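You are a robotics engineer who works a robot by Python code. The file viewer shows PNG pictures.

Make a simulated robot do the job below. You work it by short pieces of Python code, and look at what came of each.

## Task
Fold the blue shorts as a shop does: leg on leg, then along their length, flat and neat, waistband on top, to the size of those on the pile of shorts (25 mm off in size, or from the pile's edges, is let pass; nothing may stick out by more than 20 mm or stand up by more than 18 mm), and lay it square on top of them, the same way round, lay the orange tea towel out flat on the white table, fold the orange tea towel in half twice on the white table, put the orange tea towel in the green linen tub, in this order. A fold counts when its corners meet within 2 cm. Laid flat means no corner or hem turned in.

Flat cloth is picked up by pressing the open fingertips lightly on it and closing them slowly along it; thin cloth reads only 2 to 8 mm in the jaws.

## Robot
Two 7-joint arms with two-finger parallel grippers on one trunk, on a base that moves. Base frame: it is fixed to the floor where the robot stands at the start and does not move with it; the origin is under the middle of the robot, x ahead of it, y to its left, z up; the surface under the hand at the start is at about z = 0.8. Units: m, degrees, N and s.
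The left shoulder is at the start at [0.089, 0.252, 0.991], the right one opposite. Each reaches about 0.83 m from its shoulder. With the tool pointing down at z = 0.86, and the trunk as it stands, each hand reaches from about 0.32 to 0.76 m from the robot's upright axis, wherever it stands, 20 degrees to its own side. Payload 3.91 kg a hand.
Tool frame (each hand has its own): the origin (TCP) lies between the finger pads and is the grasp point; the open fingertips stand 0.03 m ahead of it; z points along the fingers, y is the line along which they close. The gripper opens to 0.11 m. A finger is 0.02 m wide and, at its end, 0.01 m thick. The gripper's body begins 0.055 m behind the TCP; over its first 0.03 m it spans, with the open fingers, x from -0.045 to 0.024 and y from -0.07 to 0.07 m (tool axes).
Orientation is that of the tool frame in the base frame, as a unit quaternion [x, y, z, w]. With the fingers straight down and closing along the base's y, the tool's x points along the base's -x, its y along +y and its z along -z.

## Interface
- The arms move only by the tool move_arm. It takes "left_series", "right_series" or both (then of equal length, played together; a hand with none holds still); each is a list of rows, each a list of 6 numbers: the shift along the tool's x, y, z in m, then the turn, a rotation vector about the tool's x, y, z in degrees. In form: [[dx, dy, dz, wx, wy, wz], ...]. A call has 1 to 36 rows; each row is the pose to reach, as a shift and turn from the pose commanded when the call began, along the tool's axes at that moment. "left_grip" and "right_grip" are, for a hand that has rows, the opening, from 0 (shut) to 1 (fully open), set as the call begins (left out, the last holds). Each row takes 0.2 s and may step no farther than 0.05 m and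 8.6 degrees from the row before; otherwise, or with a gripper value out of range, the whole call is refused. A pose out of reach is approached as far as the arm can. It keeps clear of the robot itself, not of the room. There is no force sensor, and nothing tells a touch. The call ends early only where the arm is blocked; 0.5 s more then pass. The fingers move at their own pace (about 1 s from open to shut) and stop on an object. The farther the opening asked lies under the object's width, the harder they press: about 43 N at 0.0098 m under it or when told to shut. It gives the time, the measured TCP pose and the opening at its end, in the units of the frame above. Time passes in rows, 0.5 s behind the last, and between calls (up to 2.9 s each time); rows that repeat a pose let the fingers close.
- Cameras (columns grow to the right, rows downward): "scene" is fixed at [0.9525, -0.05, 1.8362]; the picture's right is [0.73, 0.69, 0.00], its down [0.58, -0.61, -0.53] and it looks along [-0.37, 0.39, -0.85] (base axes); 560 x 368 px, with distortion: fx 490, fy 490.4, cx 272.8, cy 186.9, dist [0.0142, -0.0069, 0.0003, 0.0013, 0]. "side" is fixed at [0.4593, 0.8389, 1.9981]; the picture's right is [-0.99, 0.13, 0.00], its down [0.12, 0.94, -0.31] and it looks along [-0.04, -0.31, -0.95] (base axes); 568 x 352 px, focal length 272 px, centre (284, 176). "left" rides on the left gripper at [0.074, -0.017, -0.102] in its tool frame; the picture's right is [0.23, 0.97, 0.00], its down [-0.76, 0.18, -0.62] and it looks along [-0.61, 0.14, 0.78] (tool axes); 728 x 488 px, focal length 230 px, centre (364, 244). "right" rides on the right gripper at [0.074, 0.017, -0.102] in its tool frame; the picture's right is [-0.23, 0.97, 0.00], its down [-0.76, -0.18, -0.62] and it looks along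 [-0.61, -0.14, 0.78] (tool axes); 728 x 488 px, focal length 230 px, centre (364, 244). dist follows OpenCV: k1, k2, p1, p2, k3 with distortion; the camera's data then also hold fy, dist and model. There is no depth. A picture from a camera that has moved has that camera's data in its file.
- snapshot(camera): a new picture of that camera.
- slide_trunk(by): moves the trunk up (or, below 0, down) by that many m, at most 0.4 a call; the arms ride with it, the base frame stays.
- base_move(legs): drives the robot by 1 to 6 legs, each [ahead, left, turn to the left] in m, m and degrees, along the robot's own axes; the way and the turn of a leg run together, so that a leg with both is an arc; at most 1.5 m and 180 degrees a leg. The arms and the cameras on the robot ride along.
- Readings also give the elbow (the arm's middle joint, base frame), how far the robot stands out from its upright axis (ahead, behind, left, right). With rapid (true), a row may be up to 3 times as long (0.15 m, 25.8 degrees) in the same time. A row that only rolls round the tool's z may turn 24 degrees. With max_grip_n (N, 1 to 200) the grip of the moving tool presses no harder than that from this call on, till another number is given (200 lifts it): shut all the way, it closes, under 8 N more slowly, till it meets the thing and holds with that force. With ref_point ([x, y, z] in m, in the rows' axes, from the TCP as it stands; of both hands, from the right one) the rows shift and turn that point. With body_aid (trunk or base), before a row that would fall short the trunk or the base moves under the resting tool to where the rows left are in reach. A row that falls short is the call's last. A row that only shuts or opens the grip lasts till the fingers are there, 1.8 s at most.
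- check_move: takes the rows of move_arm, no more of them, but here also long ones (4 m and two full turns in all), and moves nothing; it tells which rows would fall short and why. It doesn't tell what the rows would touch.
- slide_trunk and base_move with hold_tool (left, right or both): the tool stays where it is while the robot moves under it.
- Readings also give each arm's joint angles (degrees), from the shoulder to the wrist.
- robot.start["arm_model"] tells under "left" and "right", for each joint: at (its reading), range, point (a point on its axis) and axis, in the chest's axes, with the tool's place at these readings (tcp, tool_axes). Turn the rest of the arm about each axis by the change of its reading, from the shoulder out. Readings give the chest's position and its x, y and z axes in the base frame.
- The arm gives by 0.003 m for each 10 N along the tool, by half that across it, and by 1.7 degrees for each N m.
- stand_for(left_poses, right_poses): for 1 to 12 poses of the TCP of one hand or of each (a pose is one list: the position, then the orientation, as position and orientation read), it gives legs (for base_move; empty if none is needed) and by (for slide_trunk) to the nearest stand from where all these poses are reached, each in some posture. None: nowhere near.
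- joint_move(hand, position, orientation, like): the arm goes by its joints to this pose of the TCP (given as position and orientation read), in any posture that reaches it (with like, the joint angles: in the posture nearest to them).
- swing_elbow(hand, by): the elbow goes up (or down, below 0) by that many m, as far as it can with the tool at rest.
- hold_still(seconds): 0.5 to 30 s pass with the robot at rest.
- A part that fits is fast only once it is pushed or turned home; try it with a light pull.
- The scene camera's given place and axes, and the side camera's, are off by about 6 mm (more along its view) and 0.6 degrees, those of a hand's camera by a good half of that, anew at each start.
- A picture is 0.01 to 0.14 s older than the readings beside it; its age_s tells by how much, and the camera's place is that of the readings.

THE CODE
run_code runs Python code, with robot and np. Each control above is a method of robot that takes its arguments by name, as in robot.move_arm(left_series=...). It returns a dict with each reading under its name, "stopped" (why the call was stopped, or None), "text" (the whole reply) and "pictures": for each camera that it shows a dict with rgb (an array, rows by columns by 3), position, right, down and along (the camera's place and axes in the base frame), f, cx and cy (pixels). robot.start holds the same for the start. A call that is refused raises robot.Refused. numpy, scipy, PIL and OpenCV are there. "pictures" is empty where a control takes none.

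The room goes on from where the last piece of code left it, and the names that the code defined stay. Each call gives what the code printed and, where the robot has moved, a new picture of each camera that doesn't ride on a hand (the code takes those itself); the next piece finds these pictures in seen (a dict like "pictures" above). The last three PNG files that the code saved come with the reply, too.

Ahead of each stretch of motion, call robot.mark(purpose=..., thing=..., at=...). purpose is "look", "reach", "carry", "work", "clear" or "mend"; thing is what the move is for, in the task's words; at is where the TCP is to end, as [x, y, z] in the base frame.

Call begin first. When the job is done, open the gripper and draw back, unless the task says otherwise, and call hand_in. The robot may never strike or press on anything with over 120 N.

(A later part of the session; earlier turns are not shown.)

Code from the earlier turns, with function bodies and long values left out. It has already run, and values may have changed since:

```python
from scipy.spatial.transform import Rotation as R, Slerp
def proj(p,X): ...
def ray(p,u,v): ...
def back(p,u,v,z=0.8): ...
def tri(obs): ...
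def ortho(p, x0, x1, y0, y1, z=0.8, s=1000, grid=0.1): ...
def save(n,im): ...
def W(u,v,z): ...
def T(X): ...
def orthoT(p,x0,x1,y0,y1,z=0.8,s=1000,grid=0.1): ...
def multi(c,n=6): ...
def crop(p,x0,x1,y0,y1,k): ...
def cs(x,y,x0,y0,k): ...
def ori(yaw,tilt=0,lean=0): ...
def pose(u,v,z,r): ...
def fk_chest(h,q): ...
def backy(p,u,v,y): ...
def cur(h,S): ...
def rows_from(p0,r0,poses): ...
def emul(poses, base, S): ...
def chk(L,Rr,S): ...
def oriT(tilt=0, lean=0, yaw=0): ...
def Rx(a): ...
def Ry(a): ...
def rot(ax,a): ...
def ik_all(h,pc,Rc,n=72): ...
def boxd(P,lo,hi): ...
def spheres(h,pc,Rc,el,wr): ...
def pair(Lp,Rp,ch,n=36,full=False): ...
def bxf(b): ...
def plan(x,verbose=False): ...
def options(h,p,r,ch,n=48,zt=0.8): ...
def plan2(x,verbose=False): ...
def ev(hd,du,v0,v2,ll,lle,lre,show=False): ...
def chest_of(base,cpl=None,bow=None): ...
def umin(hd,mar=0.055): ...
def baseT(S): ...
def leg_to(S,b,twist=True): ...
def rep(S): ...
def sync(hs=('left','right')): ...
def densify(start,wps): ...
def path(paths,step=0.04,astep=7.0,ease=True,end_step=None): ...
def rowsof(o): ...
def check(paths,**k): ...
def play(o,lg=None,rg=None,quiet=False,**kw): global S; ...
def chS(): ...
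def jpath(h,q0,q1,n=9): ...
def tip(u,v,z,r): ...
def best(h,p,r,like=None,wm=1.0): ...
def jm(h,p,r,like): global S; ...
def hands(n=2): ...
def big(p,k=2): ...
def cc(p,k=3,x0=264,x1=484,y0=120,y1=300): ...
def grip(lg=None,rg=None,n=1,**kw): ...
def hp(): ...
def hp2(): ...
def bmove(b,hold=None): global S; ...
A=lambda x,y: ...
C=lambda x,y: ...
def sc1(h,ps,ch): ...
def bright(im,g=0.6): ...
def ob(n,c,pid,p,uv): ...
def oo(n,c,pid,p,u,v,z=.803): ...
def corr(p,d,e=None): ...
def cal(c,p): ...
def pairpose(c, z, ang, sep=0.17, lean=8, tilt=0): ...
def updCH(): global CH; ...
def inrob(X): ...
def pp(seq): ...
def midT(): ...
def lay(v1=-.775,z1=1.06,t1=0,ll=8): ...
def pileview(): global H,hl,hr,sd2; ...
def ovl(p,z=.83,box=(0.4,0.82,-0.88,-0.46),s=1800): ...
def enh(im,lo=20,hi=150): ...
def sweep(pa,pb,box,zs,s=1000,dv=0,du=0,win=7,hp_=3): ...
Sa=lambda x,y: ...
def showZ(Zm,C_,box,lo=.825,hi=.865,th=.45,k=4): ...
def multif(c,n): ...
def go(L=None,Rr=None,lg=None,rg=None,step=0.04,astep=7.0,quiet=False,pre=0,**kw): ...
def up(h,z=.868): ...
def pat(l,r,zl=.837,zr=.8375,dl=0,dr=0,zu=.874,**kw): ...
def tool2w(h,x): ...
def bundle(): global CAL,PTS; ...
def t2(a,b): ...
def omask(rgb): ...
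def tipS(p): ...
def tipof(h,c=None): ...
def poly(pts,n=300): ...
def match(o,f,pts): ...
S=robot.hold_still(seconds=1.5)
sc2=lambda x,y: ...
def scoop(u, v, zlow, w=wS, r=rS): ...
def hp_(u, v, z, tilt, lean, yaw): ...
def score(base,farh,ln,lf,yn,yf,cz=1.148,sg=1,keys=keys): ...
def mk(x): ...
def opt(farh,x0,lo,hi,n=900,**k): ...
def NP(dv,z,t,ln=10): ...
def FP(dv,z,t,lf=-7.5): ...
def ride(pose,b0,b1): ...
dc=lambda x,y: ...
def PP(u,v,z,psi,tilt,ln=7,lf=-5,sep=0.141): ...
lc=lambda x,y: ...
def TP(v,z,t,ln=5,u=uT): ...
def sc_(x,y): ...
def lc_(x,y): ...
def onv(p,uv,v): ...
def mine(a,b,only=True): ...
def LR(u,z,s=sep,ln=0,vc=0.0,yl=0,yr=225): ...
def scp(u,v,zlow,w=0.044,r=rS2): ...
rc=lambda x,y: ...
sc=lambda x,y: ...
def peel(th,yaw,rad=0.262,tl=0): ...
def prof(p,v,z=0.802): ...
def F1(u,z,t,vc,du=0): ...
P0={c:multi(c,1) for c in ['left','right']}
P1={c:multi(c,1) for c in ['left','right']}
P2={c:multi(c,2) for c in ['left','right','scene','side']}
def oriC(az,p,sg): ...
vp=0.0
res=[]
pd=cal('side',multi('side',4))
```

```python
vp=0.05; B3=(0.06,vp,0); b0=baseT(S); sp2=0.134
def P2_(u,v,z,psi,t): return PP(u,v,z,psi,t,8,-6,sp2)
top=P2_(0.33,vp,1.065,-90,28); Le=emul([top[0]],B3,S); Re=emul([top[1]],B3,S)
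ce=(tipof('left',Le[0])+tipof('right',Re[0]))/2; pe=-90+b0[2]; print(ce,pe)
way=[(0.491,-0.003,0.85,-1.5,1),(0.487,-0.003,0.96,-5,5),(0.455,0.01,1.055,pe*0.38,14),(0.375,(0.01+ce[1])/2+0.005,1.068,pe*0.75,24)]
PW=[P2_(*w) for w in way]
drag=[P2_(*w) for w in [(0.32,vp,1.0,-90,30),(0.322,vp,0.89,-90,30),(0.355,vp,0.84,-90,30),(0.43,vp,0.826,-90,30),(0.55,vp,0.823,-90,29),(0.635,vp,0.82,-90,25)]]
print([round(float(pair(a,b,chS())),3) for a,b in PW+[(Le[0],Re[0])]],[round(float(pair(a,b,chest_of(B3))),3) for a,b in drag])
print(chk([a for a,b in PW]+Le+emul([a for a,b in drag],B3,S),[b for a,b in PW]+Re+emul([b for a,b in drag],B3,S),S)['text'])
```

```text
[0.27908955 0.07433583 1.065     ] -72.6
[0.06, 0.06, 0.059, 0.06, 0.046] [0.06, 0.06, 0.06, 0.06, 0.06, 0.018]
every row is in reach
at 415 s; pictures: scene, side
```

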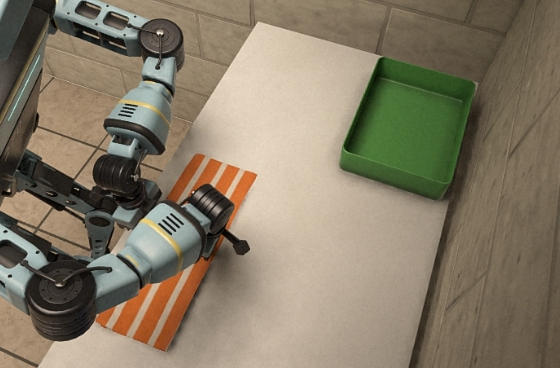

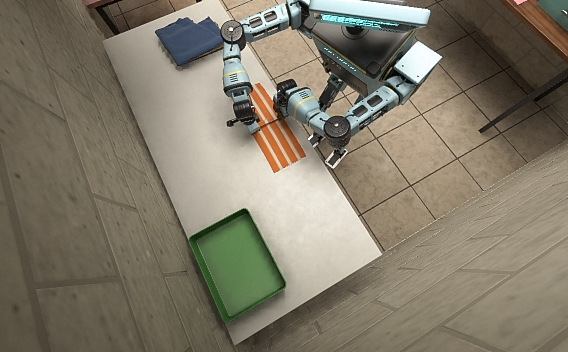

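```python
robot.mark(purpose='work',thing='orange tea towel',at=list(drag[-1][1][0]))
go([a for a,b in PW]+Le,[b for a,b in PW]+Re,step=0.028,astep=6)
bmove(B3)
```

```text
t 419.5 stopped None base [ 0.021 -0.006 17.4  ]
left [0.27   0.1465 1.091 ] z-ax [-0.4  -0.27 -0.88] y-ax [ 0.85  0.26 -0.46] w 0.0047 q [110.1, 25.2, -60.1, 121.5, 126.4, -102.0, 17.9] el [0.27 0.46 1.12]
right [0.3135 0.0114 1.0919] z-ax [-0.48 -0.04 -0.88] y-ax [-0.84 -0.26  0.47] w 0.0042 q [148.3, 30.6, -101.3, 120.8, -34.8, 78.6, 171.9] el [ 0.45 -0.29  1.29]
left joints allow a turn about the tool's z of: [200.0, -200.0] | right joints allow a turn about the tool's z of: [20.0, -360.0] chest 1.1474
err mm {'left': array([-1.2,  0. , -0.2]), 'right': array([ 0.1, -0.2,  0.6])} 20 rows
t 421.3 stopped None base [0.061 0.054 0.2  ]
left [0.3438 0.1202 1.0909] z-ax [-0.46 -0.14 -0.88] y-ax [ 0.88 -0.   -0.47] w 0.0047 q [110.1, 25.2, -60.1, 121.5, 126.3, -102.0, 17.9] el [0.43 0.42 1.12]
right [ 0.3447 -0.0218  1.0919] z-ax [-0.47  0.1  -0.88] y-ax [-0.88  0.    0.47] w 0.0042 q [148.2, 30.6, -101.3, 120.8, -34.8, 78.7, 171.7] el [ 0.38 -0.34  1.29]
 chest 1.1474
at 421 s; pictures: scene, side
```

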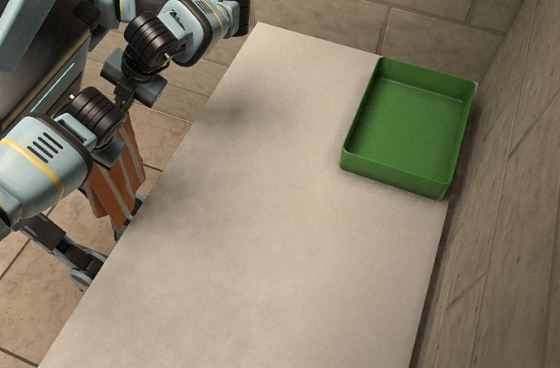

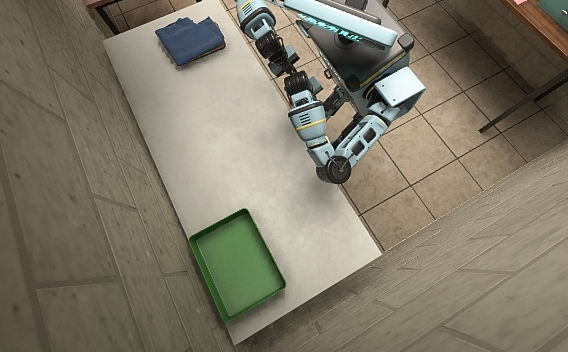

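```python
P={c:multi(c,5) for c in ['scene','left','right','side']}
Pc={c:cal(c,P[c]) for c in P}
save('a.png',np.hstack([crop(P['left'],270,450,80,260,4),crop(P['right'],270,450,80,260,4)])); save('b.png',crop(P['scene'],40,200,110,270,6))
print(tipof('left'),tipof('right'))
```

```text
[0.32990442 0.11592574 1.06463401] [ 0.33058161 -0.01875797  1.06559827]
at 423 s; pictures: a.png, b.png
```

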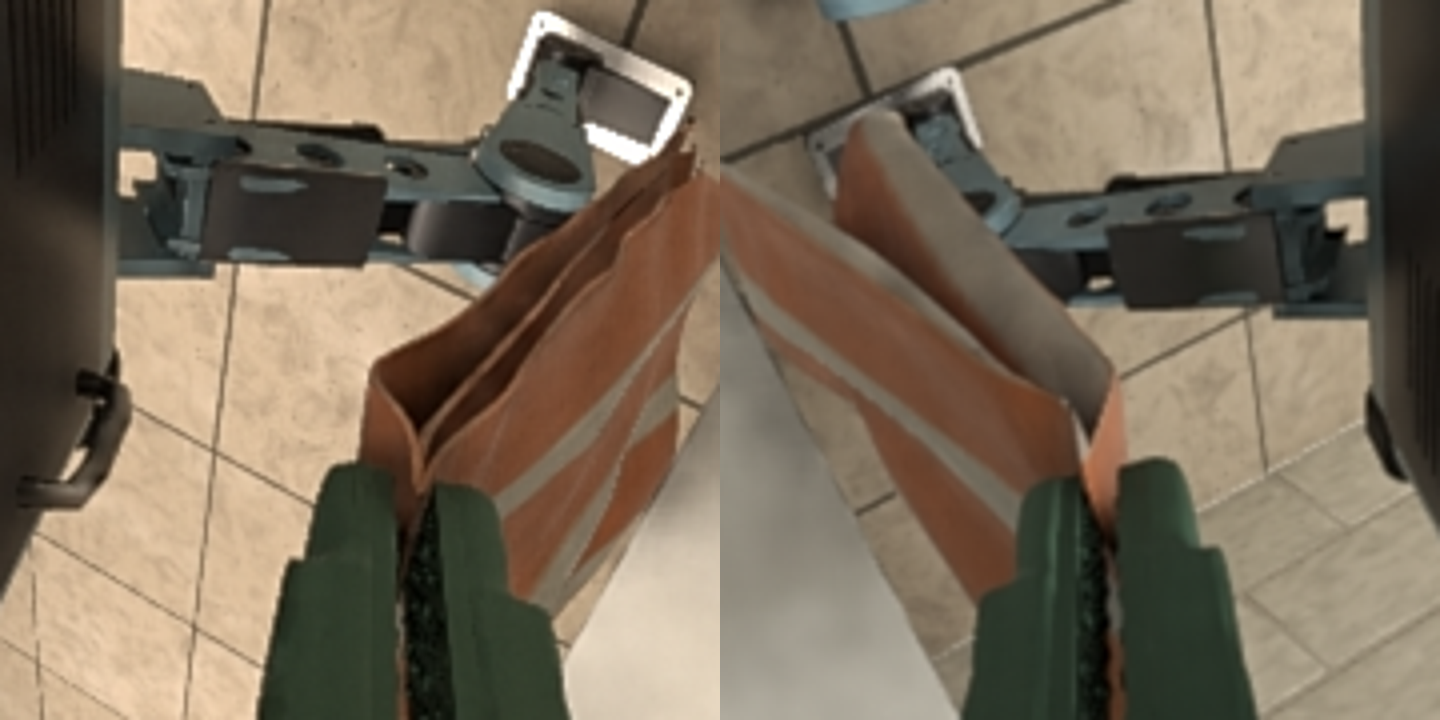

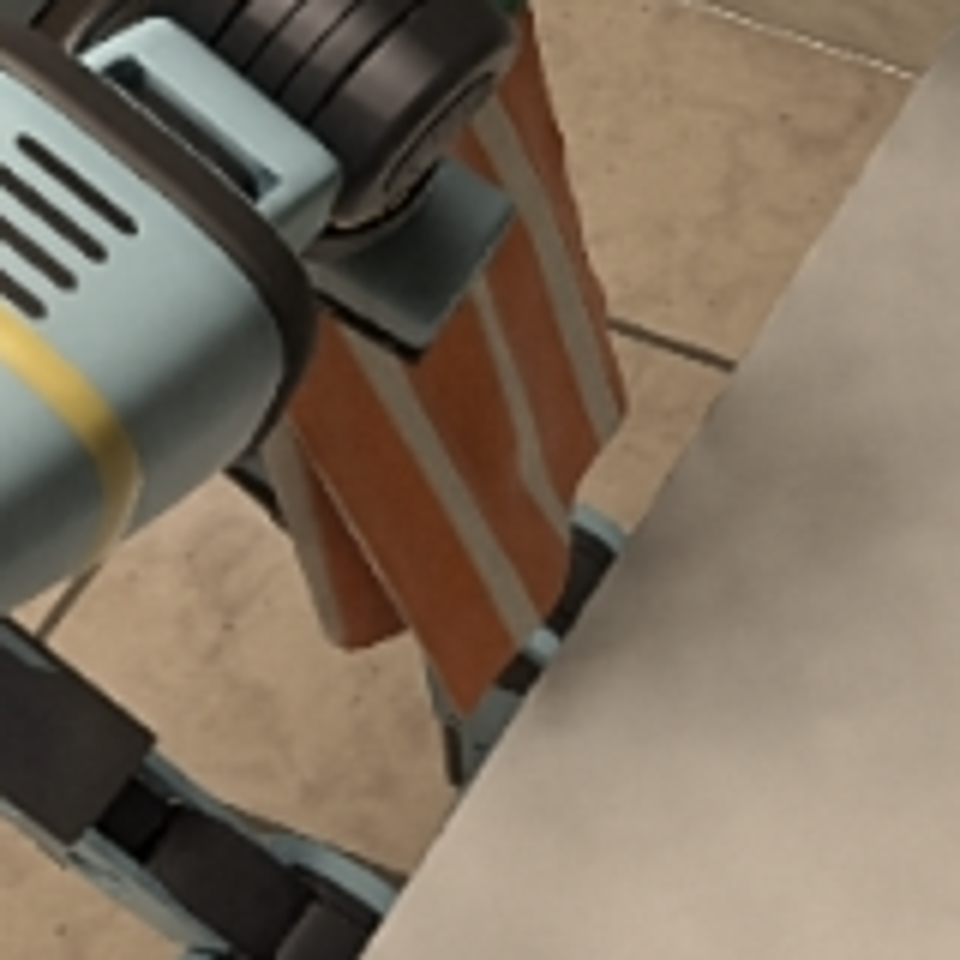

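```python
vc=0.0486
drag=[P2_(*w) for w in [(0.318,vc,1.0,-90,30),(0.32,vc,0.89,-90,30),(0.355,vc,0.84,-90,30),(0.43,vc,0.826,-90,30),(0.55,vc,0.823,-90,29),(0.632,vc,0.82,-90,25)]]
go([a for a,b in drag],[b for a,b in drag],step=0.027)
P={c:multi(c,5) for c in ['scene','left','right','side']}
Pc={c:cal(c,P[c]) for c in P}
save('a.png',np.vstack([P['left']['rgb'],P['right']['rgb']])); save('b.png',np.hstack([orthoT(Pc[c],0.34,0.70,-0.10,0.20,z=0.804,s=2400,grid=0.05) for c in ('scene','side')]))
```

```text
t 427.5 stopped None base [0.061 0.054 0.2  ]
left [0.6441 0.1188 0.847 ] z-ax [-0.42 -0.14 -0.9 ] y-ax [ 0.91 -0.   -0.42] w 0.0047 q [101.7, 0.1, -76.2, 31.1, 90.6, -101.4, -57.0] el [0.45 0.28 1.06]
right [ 0.6444 -0.0217  0.8478] z-ax [-0.42  0.1  -0.9 ] y-ax [-0.91 -0.    0.42] w 0.0042 q [112.9, -1.5, -118.7, 31.1, -49.5, 91.1, 118.5] el [ 0.45 -0.17  1.1 ]
left joints allow a turn about the tool's z of: [110.0, -230.0] | right joints allow a turn about the tool's z of: [60.0, -290.0] chest 1.1467
err mm {'left': array([-0.5, -1. ,  0.1]), 'right': array([-0.2, -0.1,  0.8])} 21 rows
at 427 s; pictures: scene, side, a.png, b.png
```

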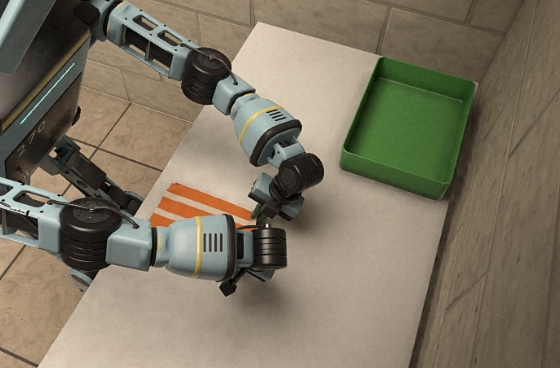

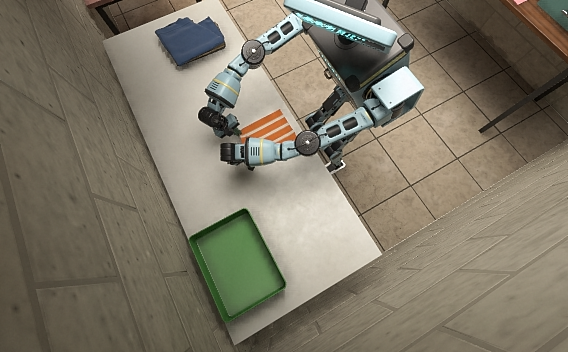

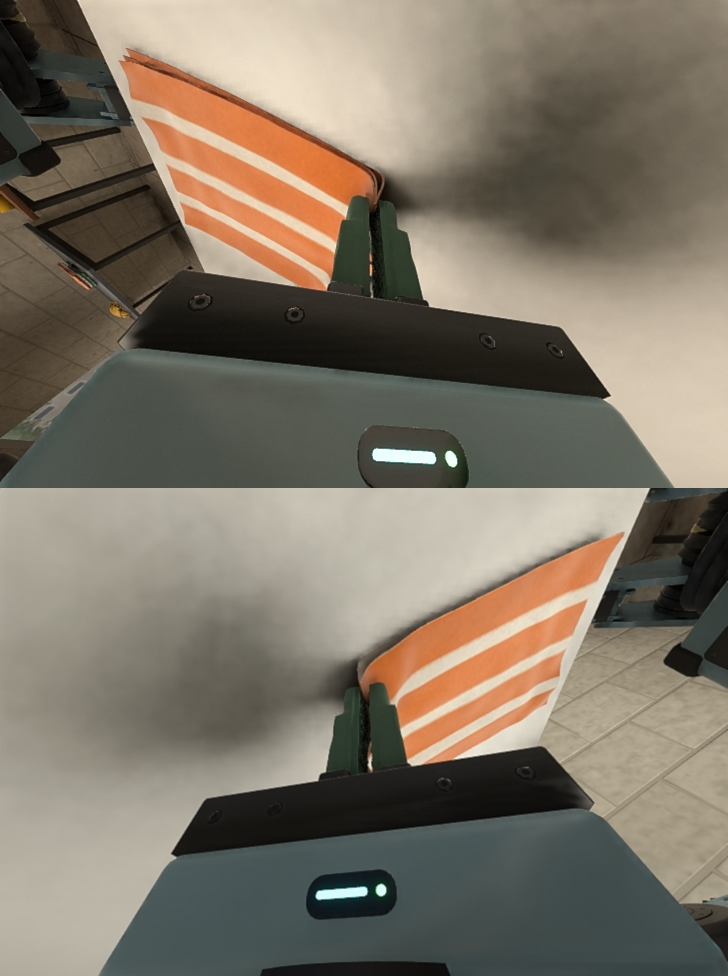

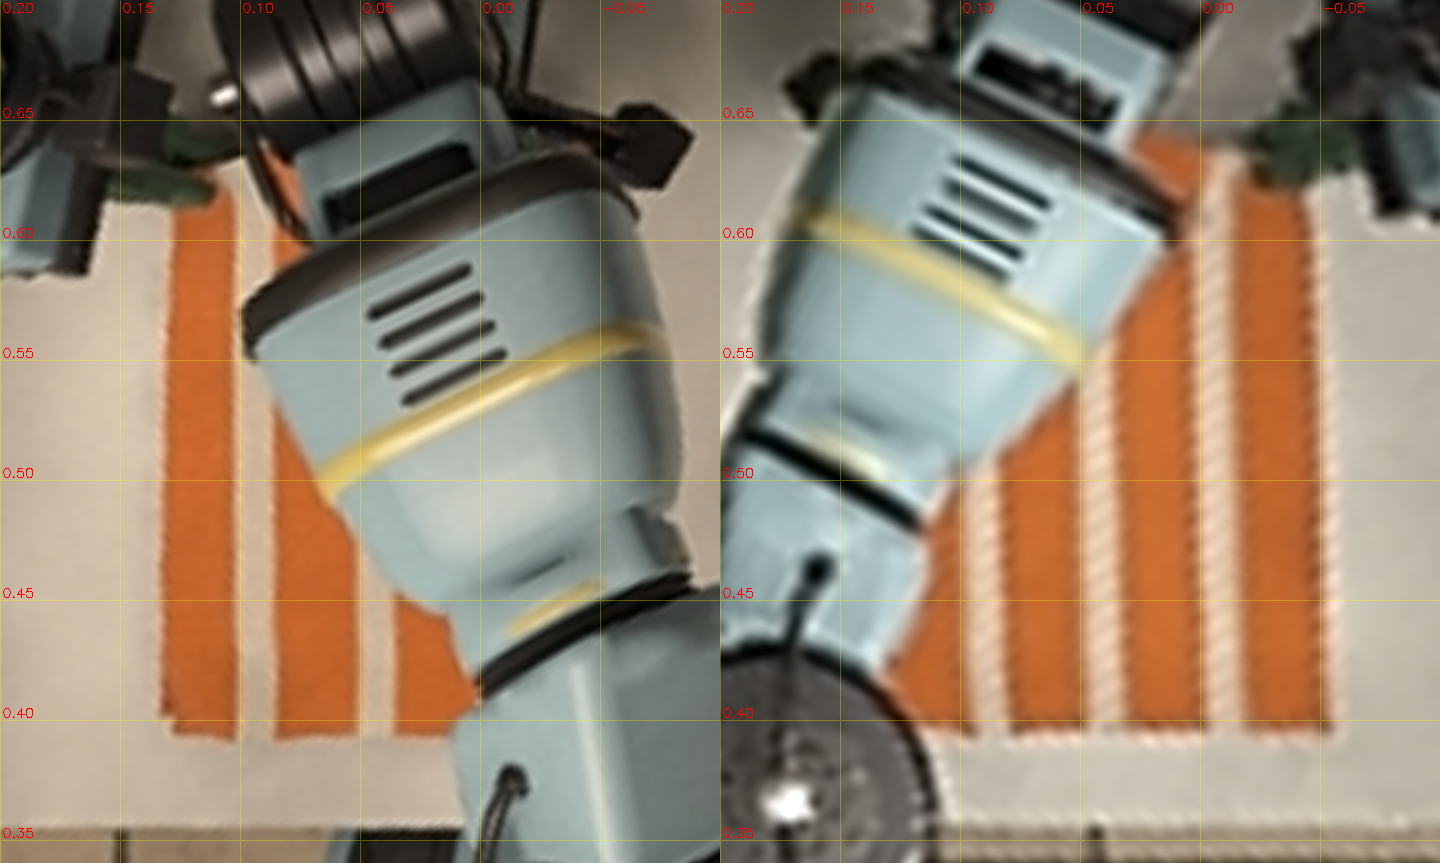

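```python
pl=cal('left',multi('left',10)); pr=cal('right',multi('right',10))
save('a.png',np.hstack([crop(pl,105,185,35,125,9),crop(pr,555,635,30,120,9)]))
save('b.png',np.hstack([orthoT(pl,0.37,0.49,0.07,0.17,z=0.803,s=7000,grid=0.02),orthoT(pr,0.37,0.49,-0.08,0.02,z=0.803,s=7000,grid=0.02)]))
```

```text
at 427 s; pictures: a.png, b.png
```

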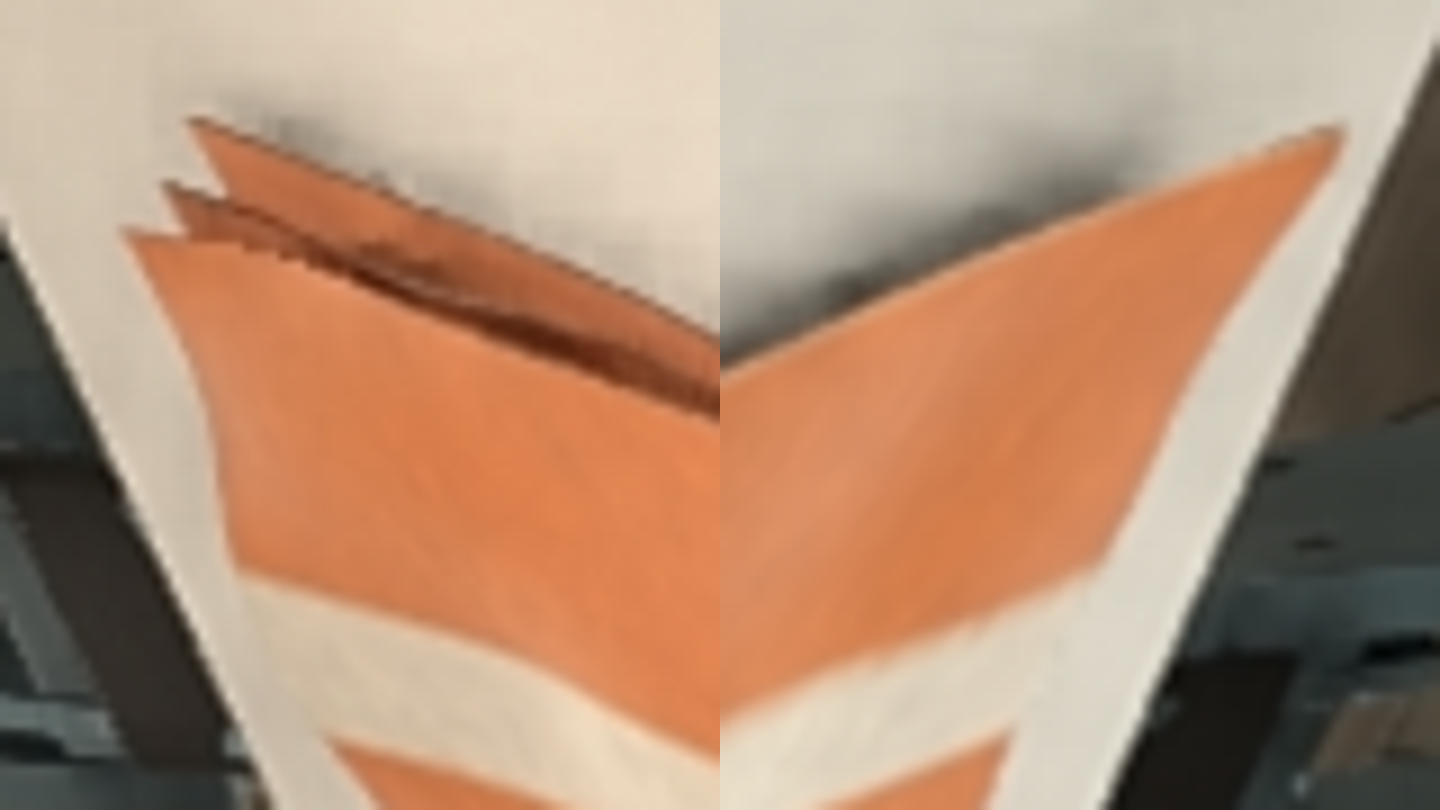

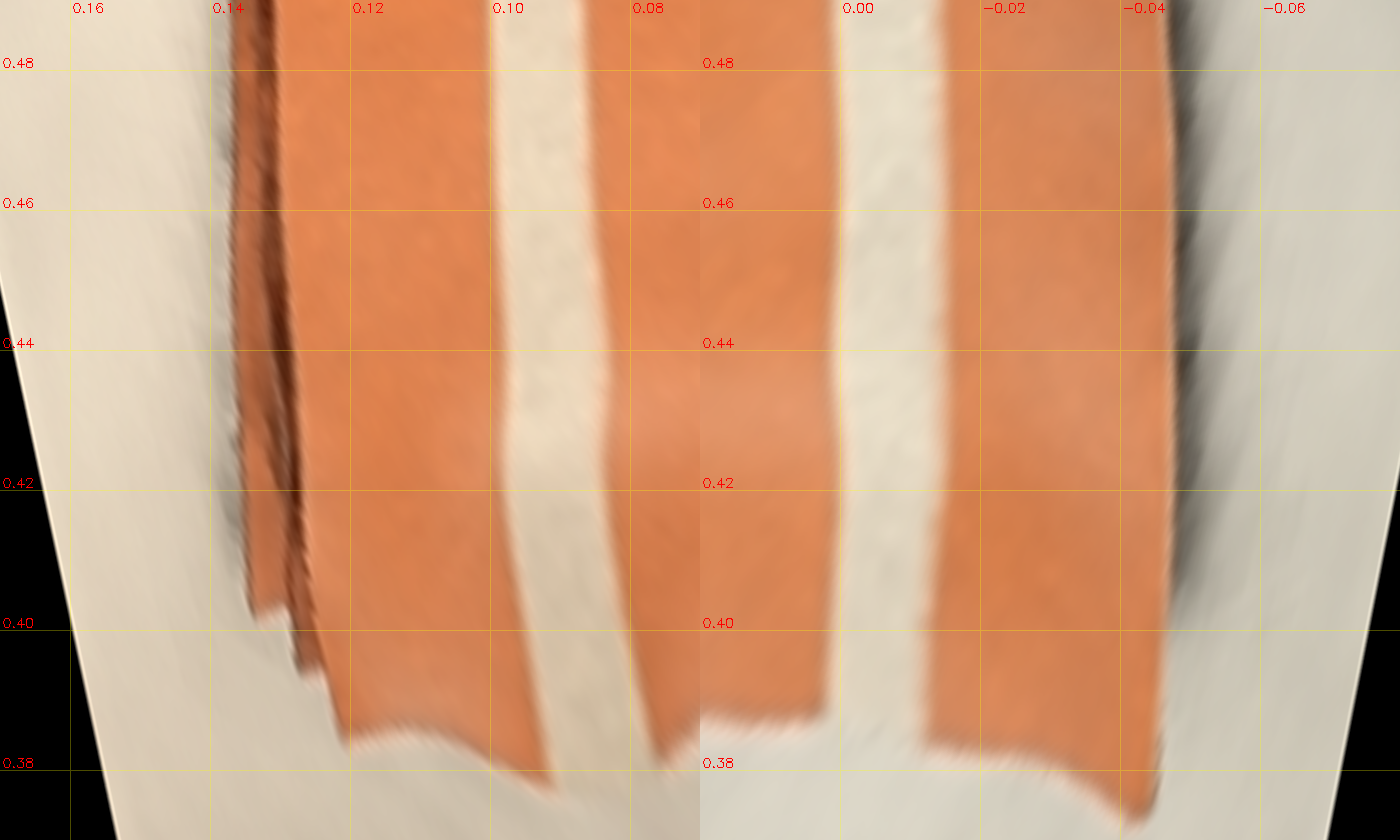

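```python
seq=[P2_(*w) for w in [(0.635,vc,0.818,-90,22),(0.638,vc,0.8175,-90,19),(0.645,vc,0.817,-90,14),(0.656,vc,0.817,-90,8),(0.668,vc,0.82,-90,3),(0.675,vc,0.836,-90,0)]]
Lw=[tip(0.668,0.135,0.875,oriT(0,0,-90)),tip(0.60,0.25,0.92,oriT(0,0,-90))]
Rw=[tip(0.665,-0.025,0.875,oriT(0,0,90)),tip(0.575,0.02,0.885,oriT(0,0,90))]
print(chk([a for a,b in seq]+Lw,[b for a,b in seq]+Rw,S)['text'],[round(float(pair(a,b,chS())),3) for a,b in zip(Lw,Rw)])
robot.mark(purpose='clear',thing='orange tea towel',at=list(Lw[-1][0]))
play({'left':[a for a,b in seq],'right':[b for a,b in seq]},lg=0.24,rg=0.24,quiet=True)
go(Lw,Rw,step=0.035)
P={c:multi(c,5) for c in ['scene','left','right','side']}
Pc={c:cal(c,P[c]) for c in P}
save('a.png',np.vstack([P['left']['rgb'],P['right']['rgb']])); save('b.png',np.hstack([orthoT(Pc[c],0.34,0.70,-0.10,0.20,z=0.804,s=2400,grid=0.05) for c in ('scene','side')]))
```

```text
every row is in reach [0.06, 0.113]
t 430.9 stopped None base [0.061 0.054 0.2  ]
left [0.5992 0.2491 0.9505] z-ax [ 0. -0. -1.] y-ax [ 1. -0.  0.] w 0.0266 q [108.8, 37.9, -78.7, 94.5, 84.2, -96.9, -34.4] el [0.4  0.49 1.11]
right [0.5746 0.0201 0.9154] z-ax [ 0.  0. -1.] y-ax [-1.  0. -0.] w 0.0262 q [138.3, 7.4, -126.1, 87.6, -63.6, 60.3, 156.1] el [ 0.44 -0.22  1.25]
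left joints allow a turn about the tool's z of: [130.0, -210.0] | right joints allow a turn about the tool's z of: [30.0, -330.0] chest 1.1474
err mm {'left': array([-0.8, -0.9,  0.5]), 'right': array([-0.4,  0.1,  0.4])} 7 rows
at 431 s; pictures: scene, side, a.png, b.png
```

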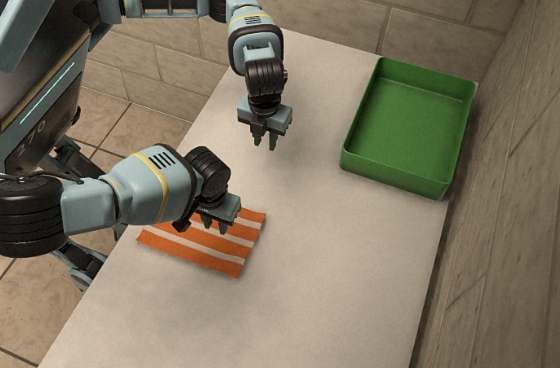

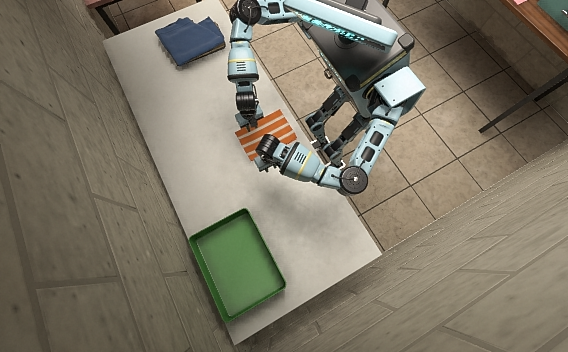

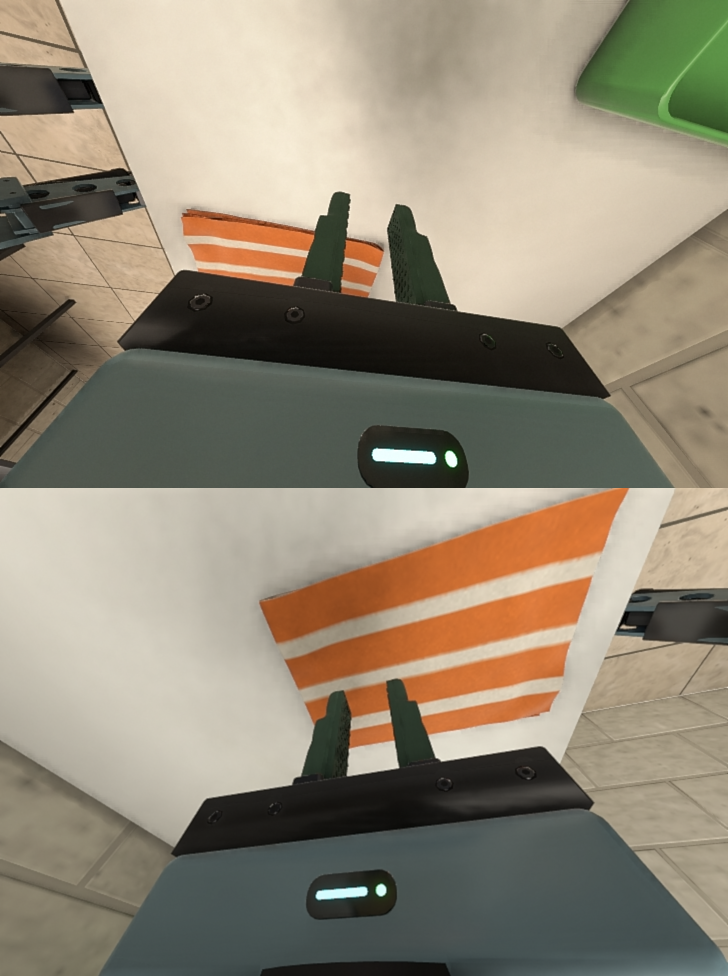

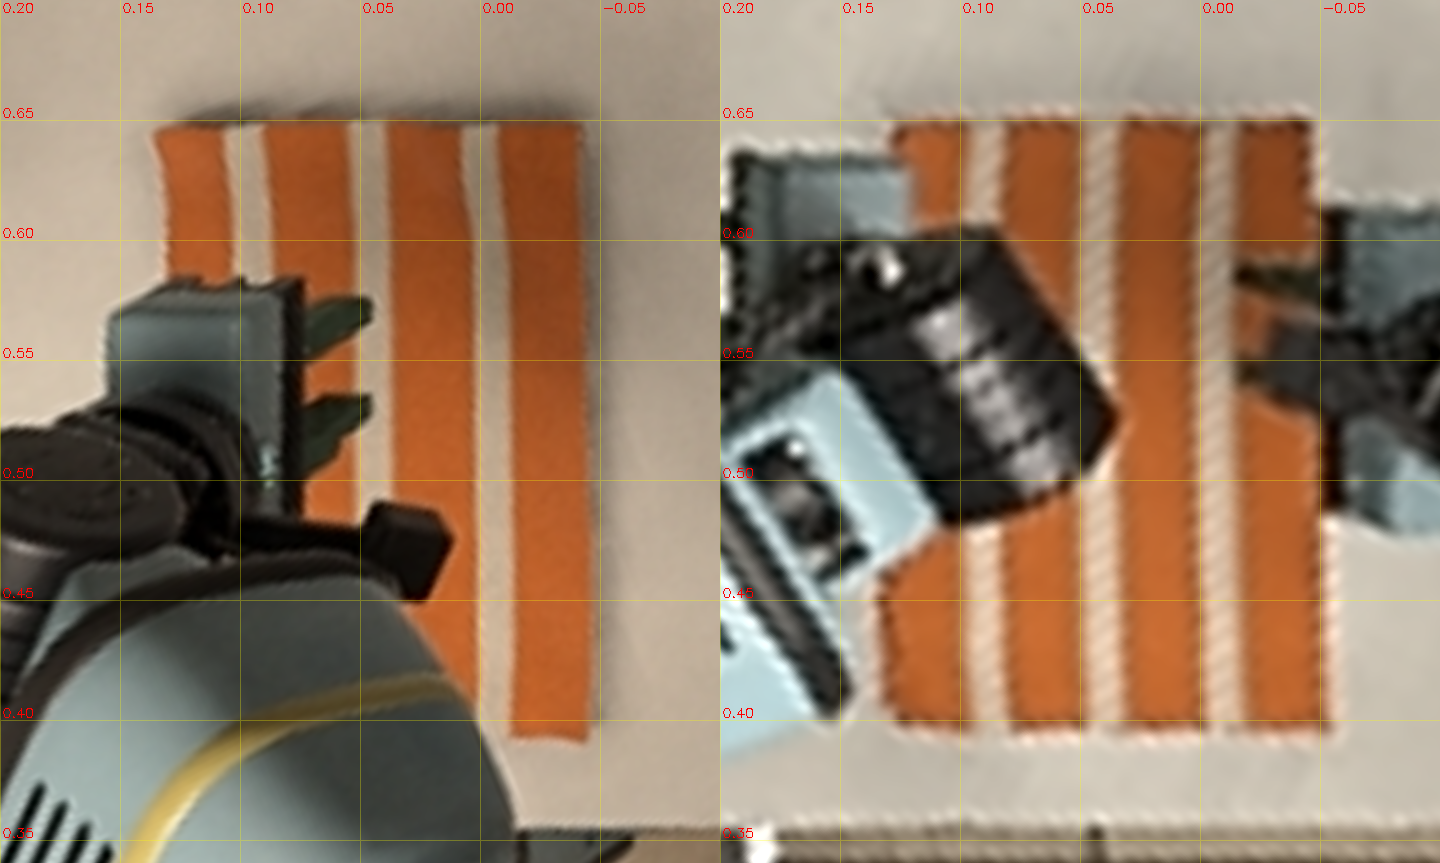

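```python
S=robot.hold_still(seconds=1.5)
pl=cal('left',multi('left',10)); pr=cal('right',multi('right',10))
save('a.png',np.vstack([crop(pl,170,400,195,275,6)])); save('b.png',np.hstack([crop(pl,172,232,198,248,12),crop(pr,505,565,195,245,12)]))
```

```text
at 432 s; pictures: scene, side, a.png, b.png
```

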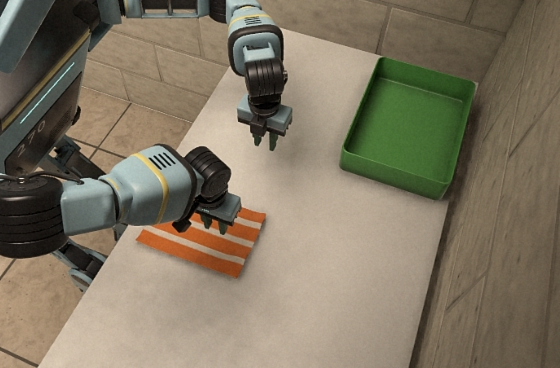

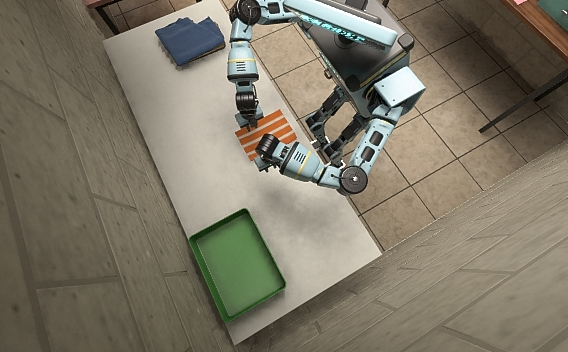

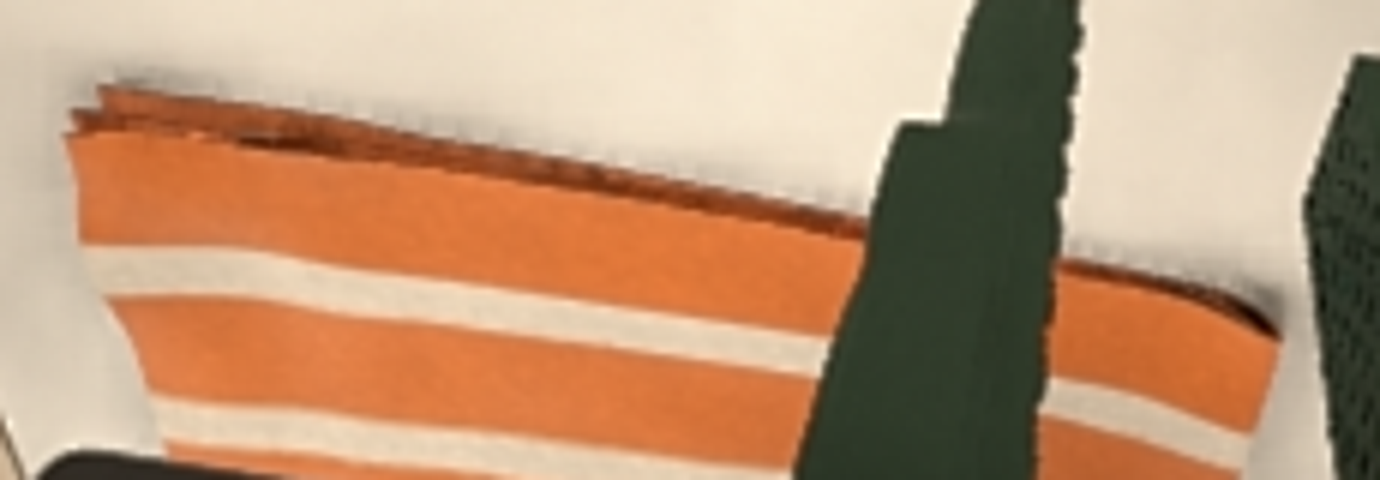

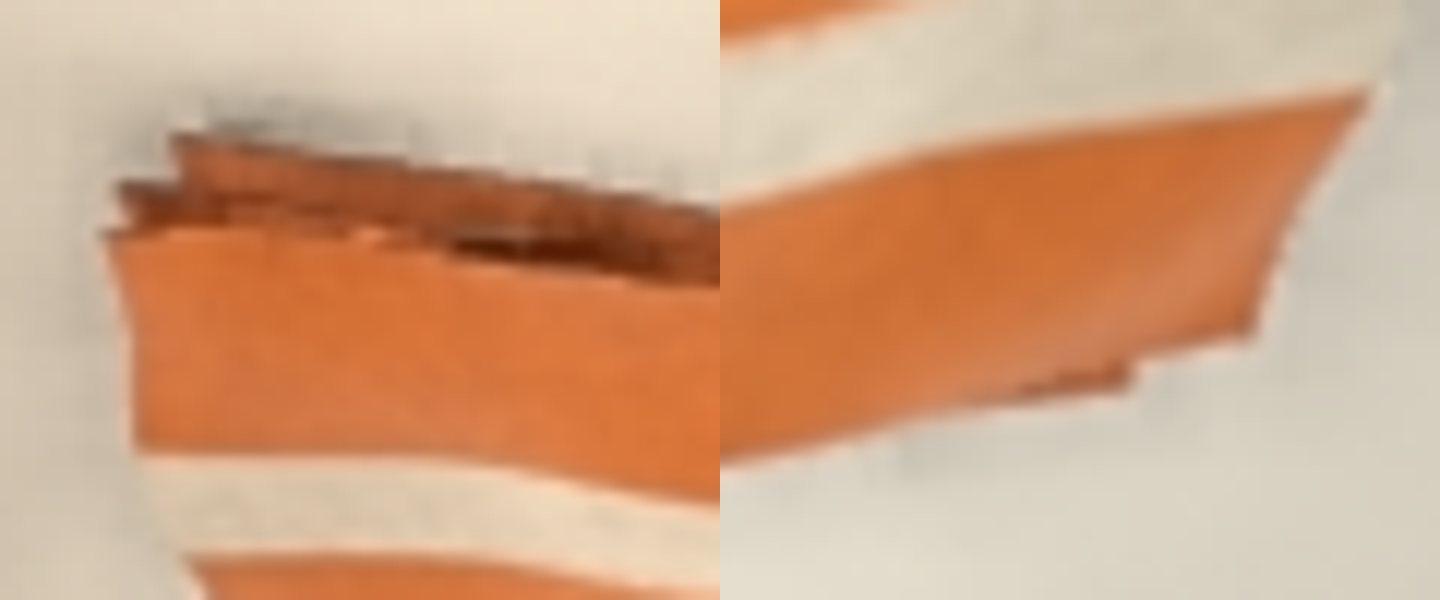

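```python
A,e1=tri([(pl,*cs(170,132,172,198,12)),(pr,*cs(410,388,505,195,12))]); B_,e2=tri([(pl,*cs(100,235,172,198,12)),(pr,*cs(535,335,505,195,12))])
print(T(A).round(4),e1,T(B_).round(4),e2,np.linalg.norm(A-B_))
cu,cv=0.5225,0.044
for y,u in [(90,cu),(150,cu),(210,cu-0.02),(270,0.452)]:
    print(y,pair(tip(0.55,0.36,0.93,oriT(0,0,-90)),tip(u,cv,0.803,oriT(0,0,y)),chS(),full=True))
check({'right':[tip(cu,cv,0.85,oriT(0,0,90)),tip(cu,cv,0.803,oriT(0,0,90)),tip(cu,cv,0.803,oriT(0,0,150)),tip(cu-0.015,cv,0.803,oriT(0,0,210)),tip(0.452,cv,0.803,oriT(0,0,265))]},astep=8)
```

```text
[0.4007 0.1343 0.8002] [array([-1.1,  0.1]), array([-1.1, -0.2])] [0.3958 0.1248 0.8067] [array([-1.1,  0.1]), array([-1.2, -0.2])] 0.012542221952220732
90 (np.float64(0.10027296276899127), array([ 139.,   55., -117.,  107.,  100.,  -79.,  -42.]), array([103.,  14., -93.,  93.,  76., -84., -10.]), array([0.32, 0.56, 1.21]), array([ 0.44, -0.25,  1.06]))
150 (np.float64(0.10027296276899127), array([ 139.,   55., -117.,  107.,  100.,  -79.,  -42.]), array([103.,  14., -93.,  93.,  76., -84., -70.]), array([0.32, 0.56, 1.21]), array([ 0.44, -0.25,  1.06]))
210 (np.float64(0.10027296276899127), array([ 139.,   55., -117.,  107.,  100.,  -79.,  -42.]), array([ 110.,   14., -102.,   98.,   82.,  -77., -125.]), array([0.32, 0.56, 1.21]), array([ 0.45, -0.25,  1.09]))
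270 (np.float64(0.10027296276899127), array([ 139.,   55., -117.,  107.,  100.,  -79.,  -42.]), array([ 109.,   15., -102.,  108., -102.,   79.,    5.]), array([0.32, 0.56, 1.21]), array([ 0.45, -0.26,  1.09]))
26 every row is in reach
at 432 s; pictures: scene, side
```

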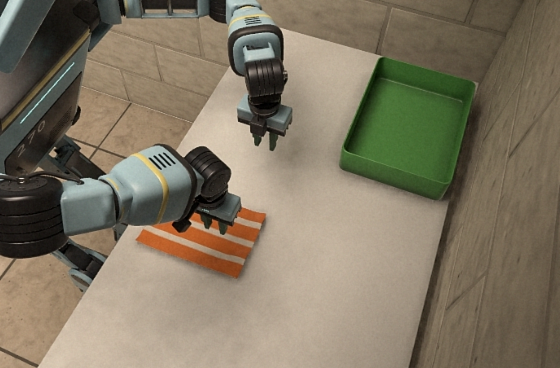

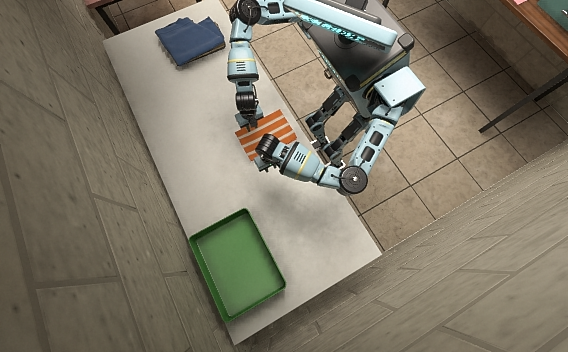

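```python
robot.mark(purpose='reach',thing='orange tea towel',at=list(tip(cu,cv,0.803,oriT(0,0,90))[0]))
go(None,[tip(0.535,0.039,0.85,oriT(0,0,90)),tip(cu,cv,0.82,oriT(0,0,90)),tip(cu,cv,0.8025,oriT(0,0,90))],rg=0.85,step=0.018)
Q0=multi('right',1)
robot.mark(purpose='carry',thing='orange tea towel',at=list(tip(0.451,cv,0.8025,oriT(0,0,265))[0]))
go(None,[tip(cu,cv,0.8025,oriT(0,0,120))],astep=6.5)
Q1=multi('right',1)
save('a.png',np.vstack([Q0['rgb'],Q1['rgb']]))
```

```text
t 434.1 stopped None base [0.061 0.054 0.2  ]
left [0.599  0.2493 0.9507] z-ax [ 0.  0. -1.] y-ax [ 1. -0.  0.] w 0.0266 q [108.8, 37.8, -78.7, 94.3, 84.2, -97.0, -34.5] el [0.4  0.48 1.11]
right [0.5225 0.0445 0.8343] z-ax [ 0.  0. -1.] y-ax [-1.    0.01 -0.  ] w 0.0930 q [133.0, 1.7, -131.2, 93.4, -71.4, 50.0, 168.9] el [ 0.45 -0.19  1.21]
right joints allow a turn about the tool's z of: [10.0, -340.0] chest 1.1475
err mm {'right': array([-0. ,  0.5,  1.8])} 7 rows
t 435.6 stopped None base [0.061 0.054 0.2  ]
left [0.5993 0.2493 0.9504] z-ax [ 0.  0. -1.] y-ax [ 1. -0.  0.] w 0.0266 q [108.8, 37.8, -78.7, 94.3, 84.2, -97.0, -34.5] el [0.4  0.48 1.11]
right [0.5225 0.0451 0.8343] z-ax [ 0.  0. -1.] y-ax [-0.87 -0.49 -0.  ] w 0.0930 q [130.9, 3.4, -128.3, 93.4, -74.7, 52.9, 140.2] el [ 0.45 -0.2   1.2 ]
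right joints allow a turn about the tool's z of: [40.0, -310.0] chest 1.1474
err mm {'right': array([0. , 1.1, 1.8])} 6 rows
at 436 s; pictures: scene, side, a.png
```

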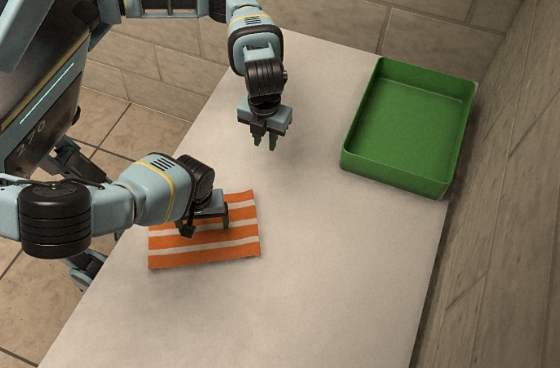

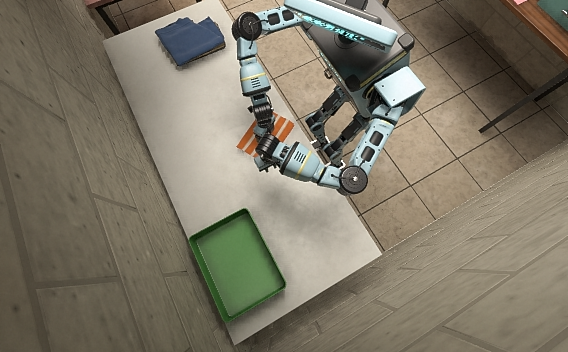

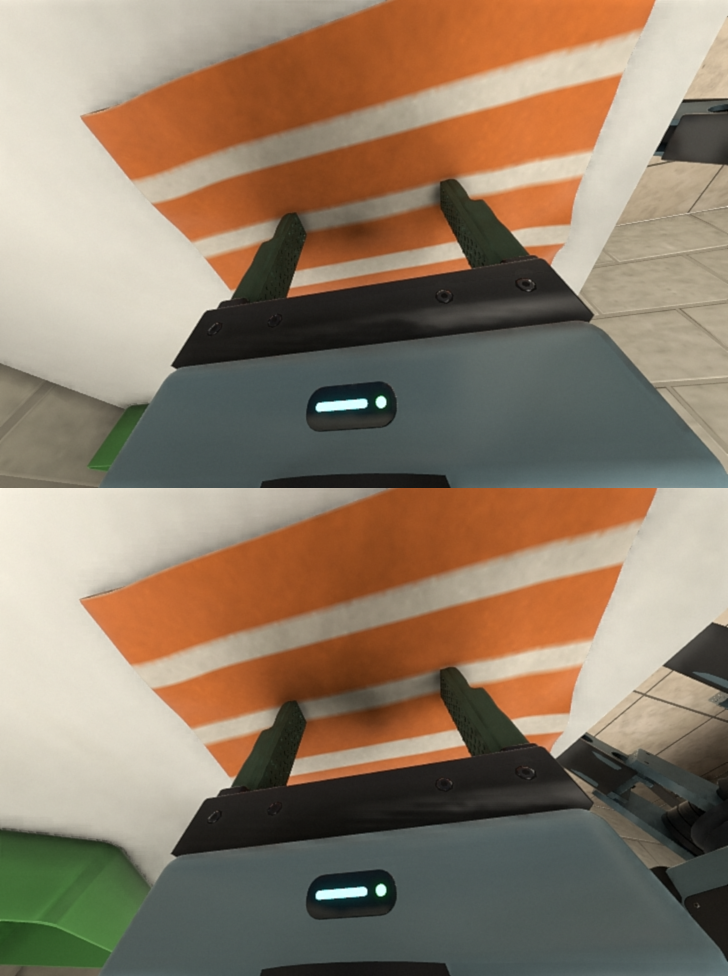

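```python
go(None,[tip(cu,cv,0.8025,oriT(0,0,175)),tip(cu-0.012,cv,0.8025,oriT(0,0,225)),tip(0.482,cv,0.8025,oriT(0,0,257)),tip(0.452,cv,0.8025,oriT(0,0,265))],step=0.02,astep=8)
P={c:multi(c,3) for c in ['scene','right','side']}
Pc={c:cal(c,P[c]) for c in P}
save('a.png',big(P['right'],2)); save('b.png',np.hstack([orthoT(Pc[c],0.28,0.64,-0.10,0.20,z=0.804,s=2400,grid=0.05) for c in ('scene','side')]))
```

```text
t 440.0 stopped None base [0.061 0.054 0.2  ]
left [0.5995 0.2492 0.9504] z-ax [-0.  0. -1.] y-ax [ 1. -0. -0.] w 0.0266 q [108.8, 37.8, -78.7, 94.3, 84.2, -97.0, -34.4] el [0.4  0.48 1.11]
right [0.453  0.0447 0.8345] z-ax [ 0.    0.01 -1.  ] y-ax [ 1.   -0.09  0.  ] w 0.0929 q [127.9, 7.4, -122.1, 107.8, -88.1, 57.3, 11.7] el [ 0.45 -0.22  1.19]
right joints allow a turn about the tool's z of: [160.0, -180.0] chest 1.1476
err mm {'right': array([1. , 0.7, 2. ])} 20 rows
at 440 s; pictures: scene, side, a.png, b.png
```

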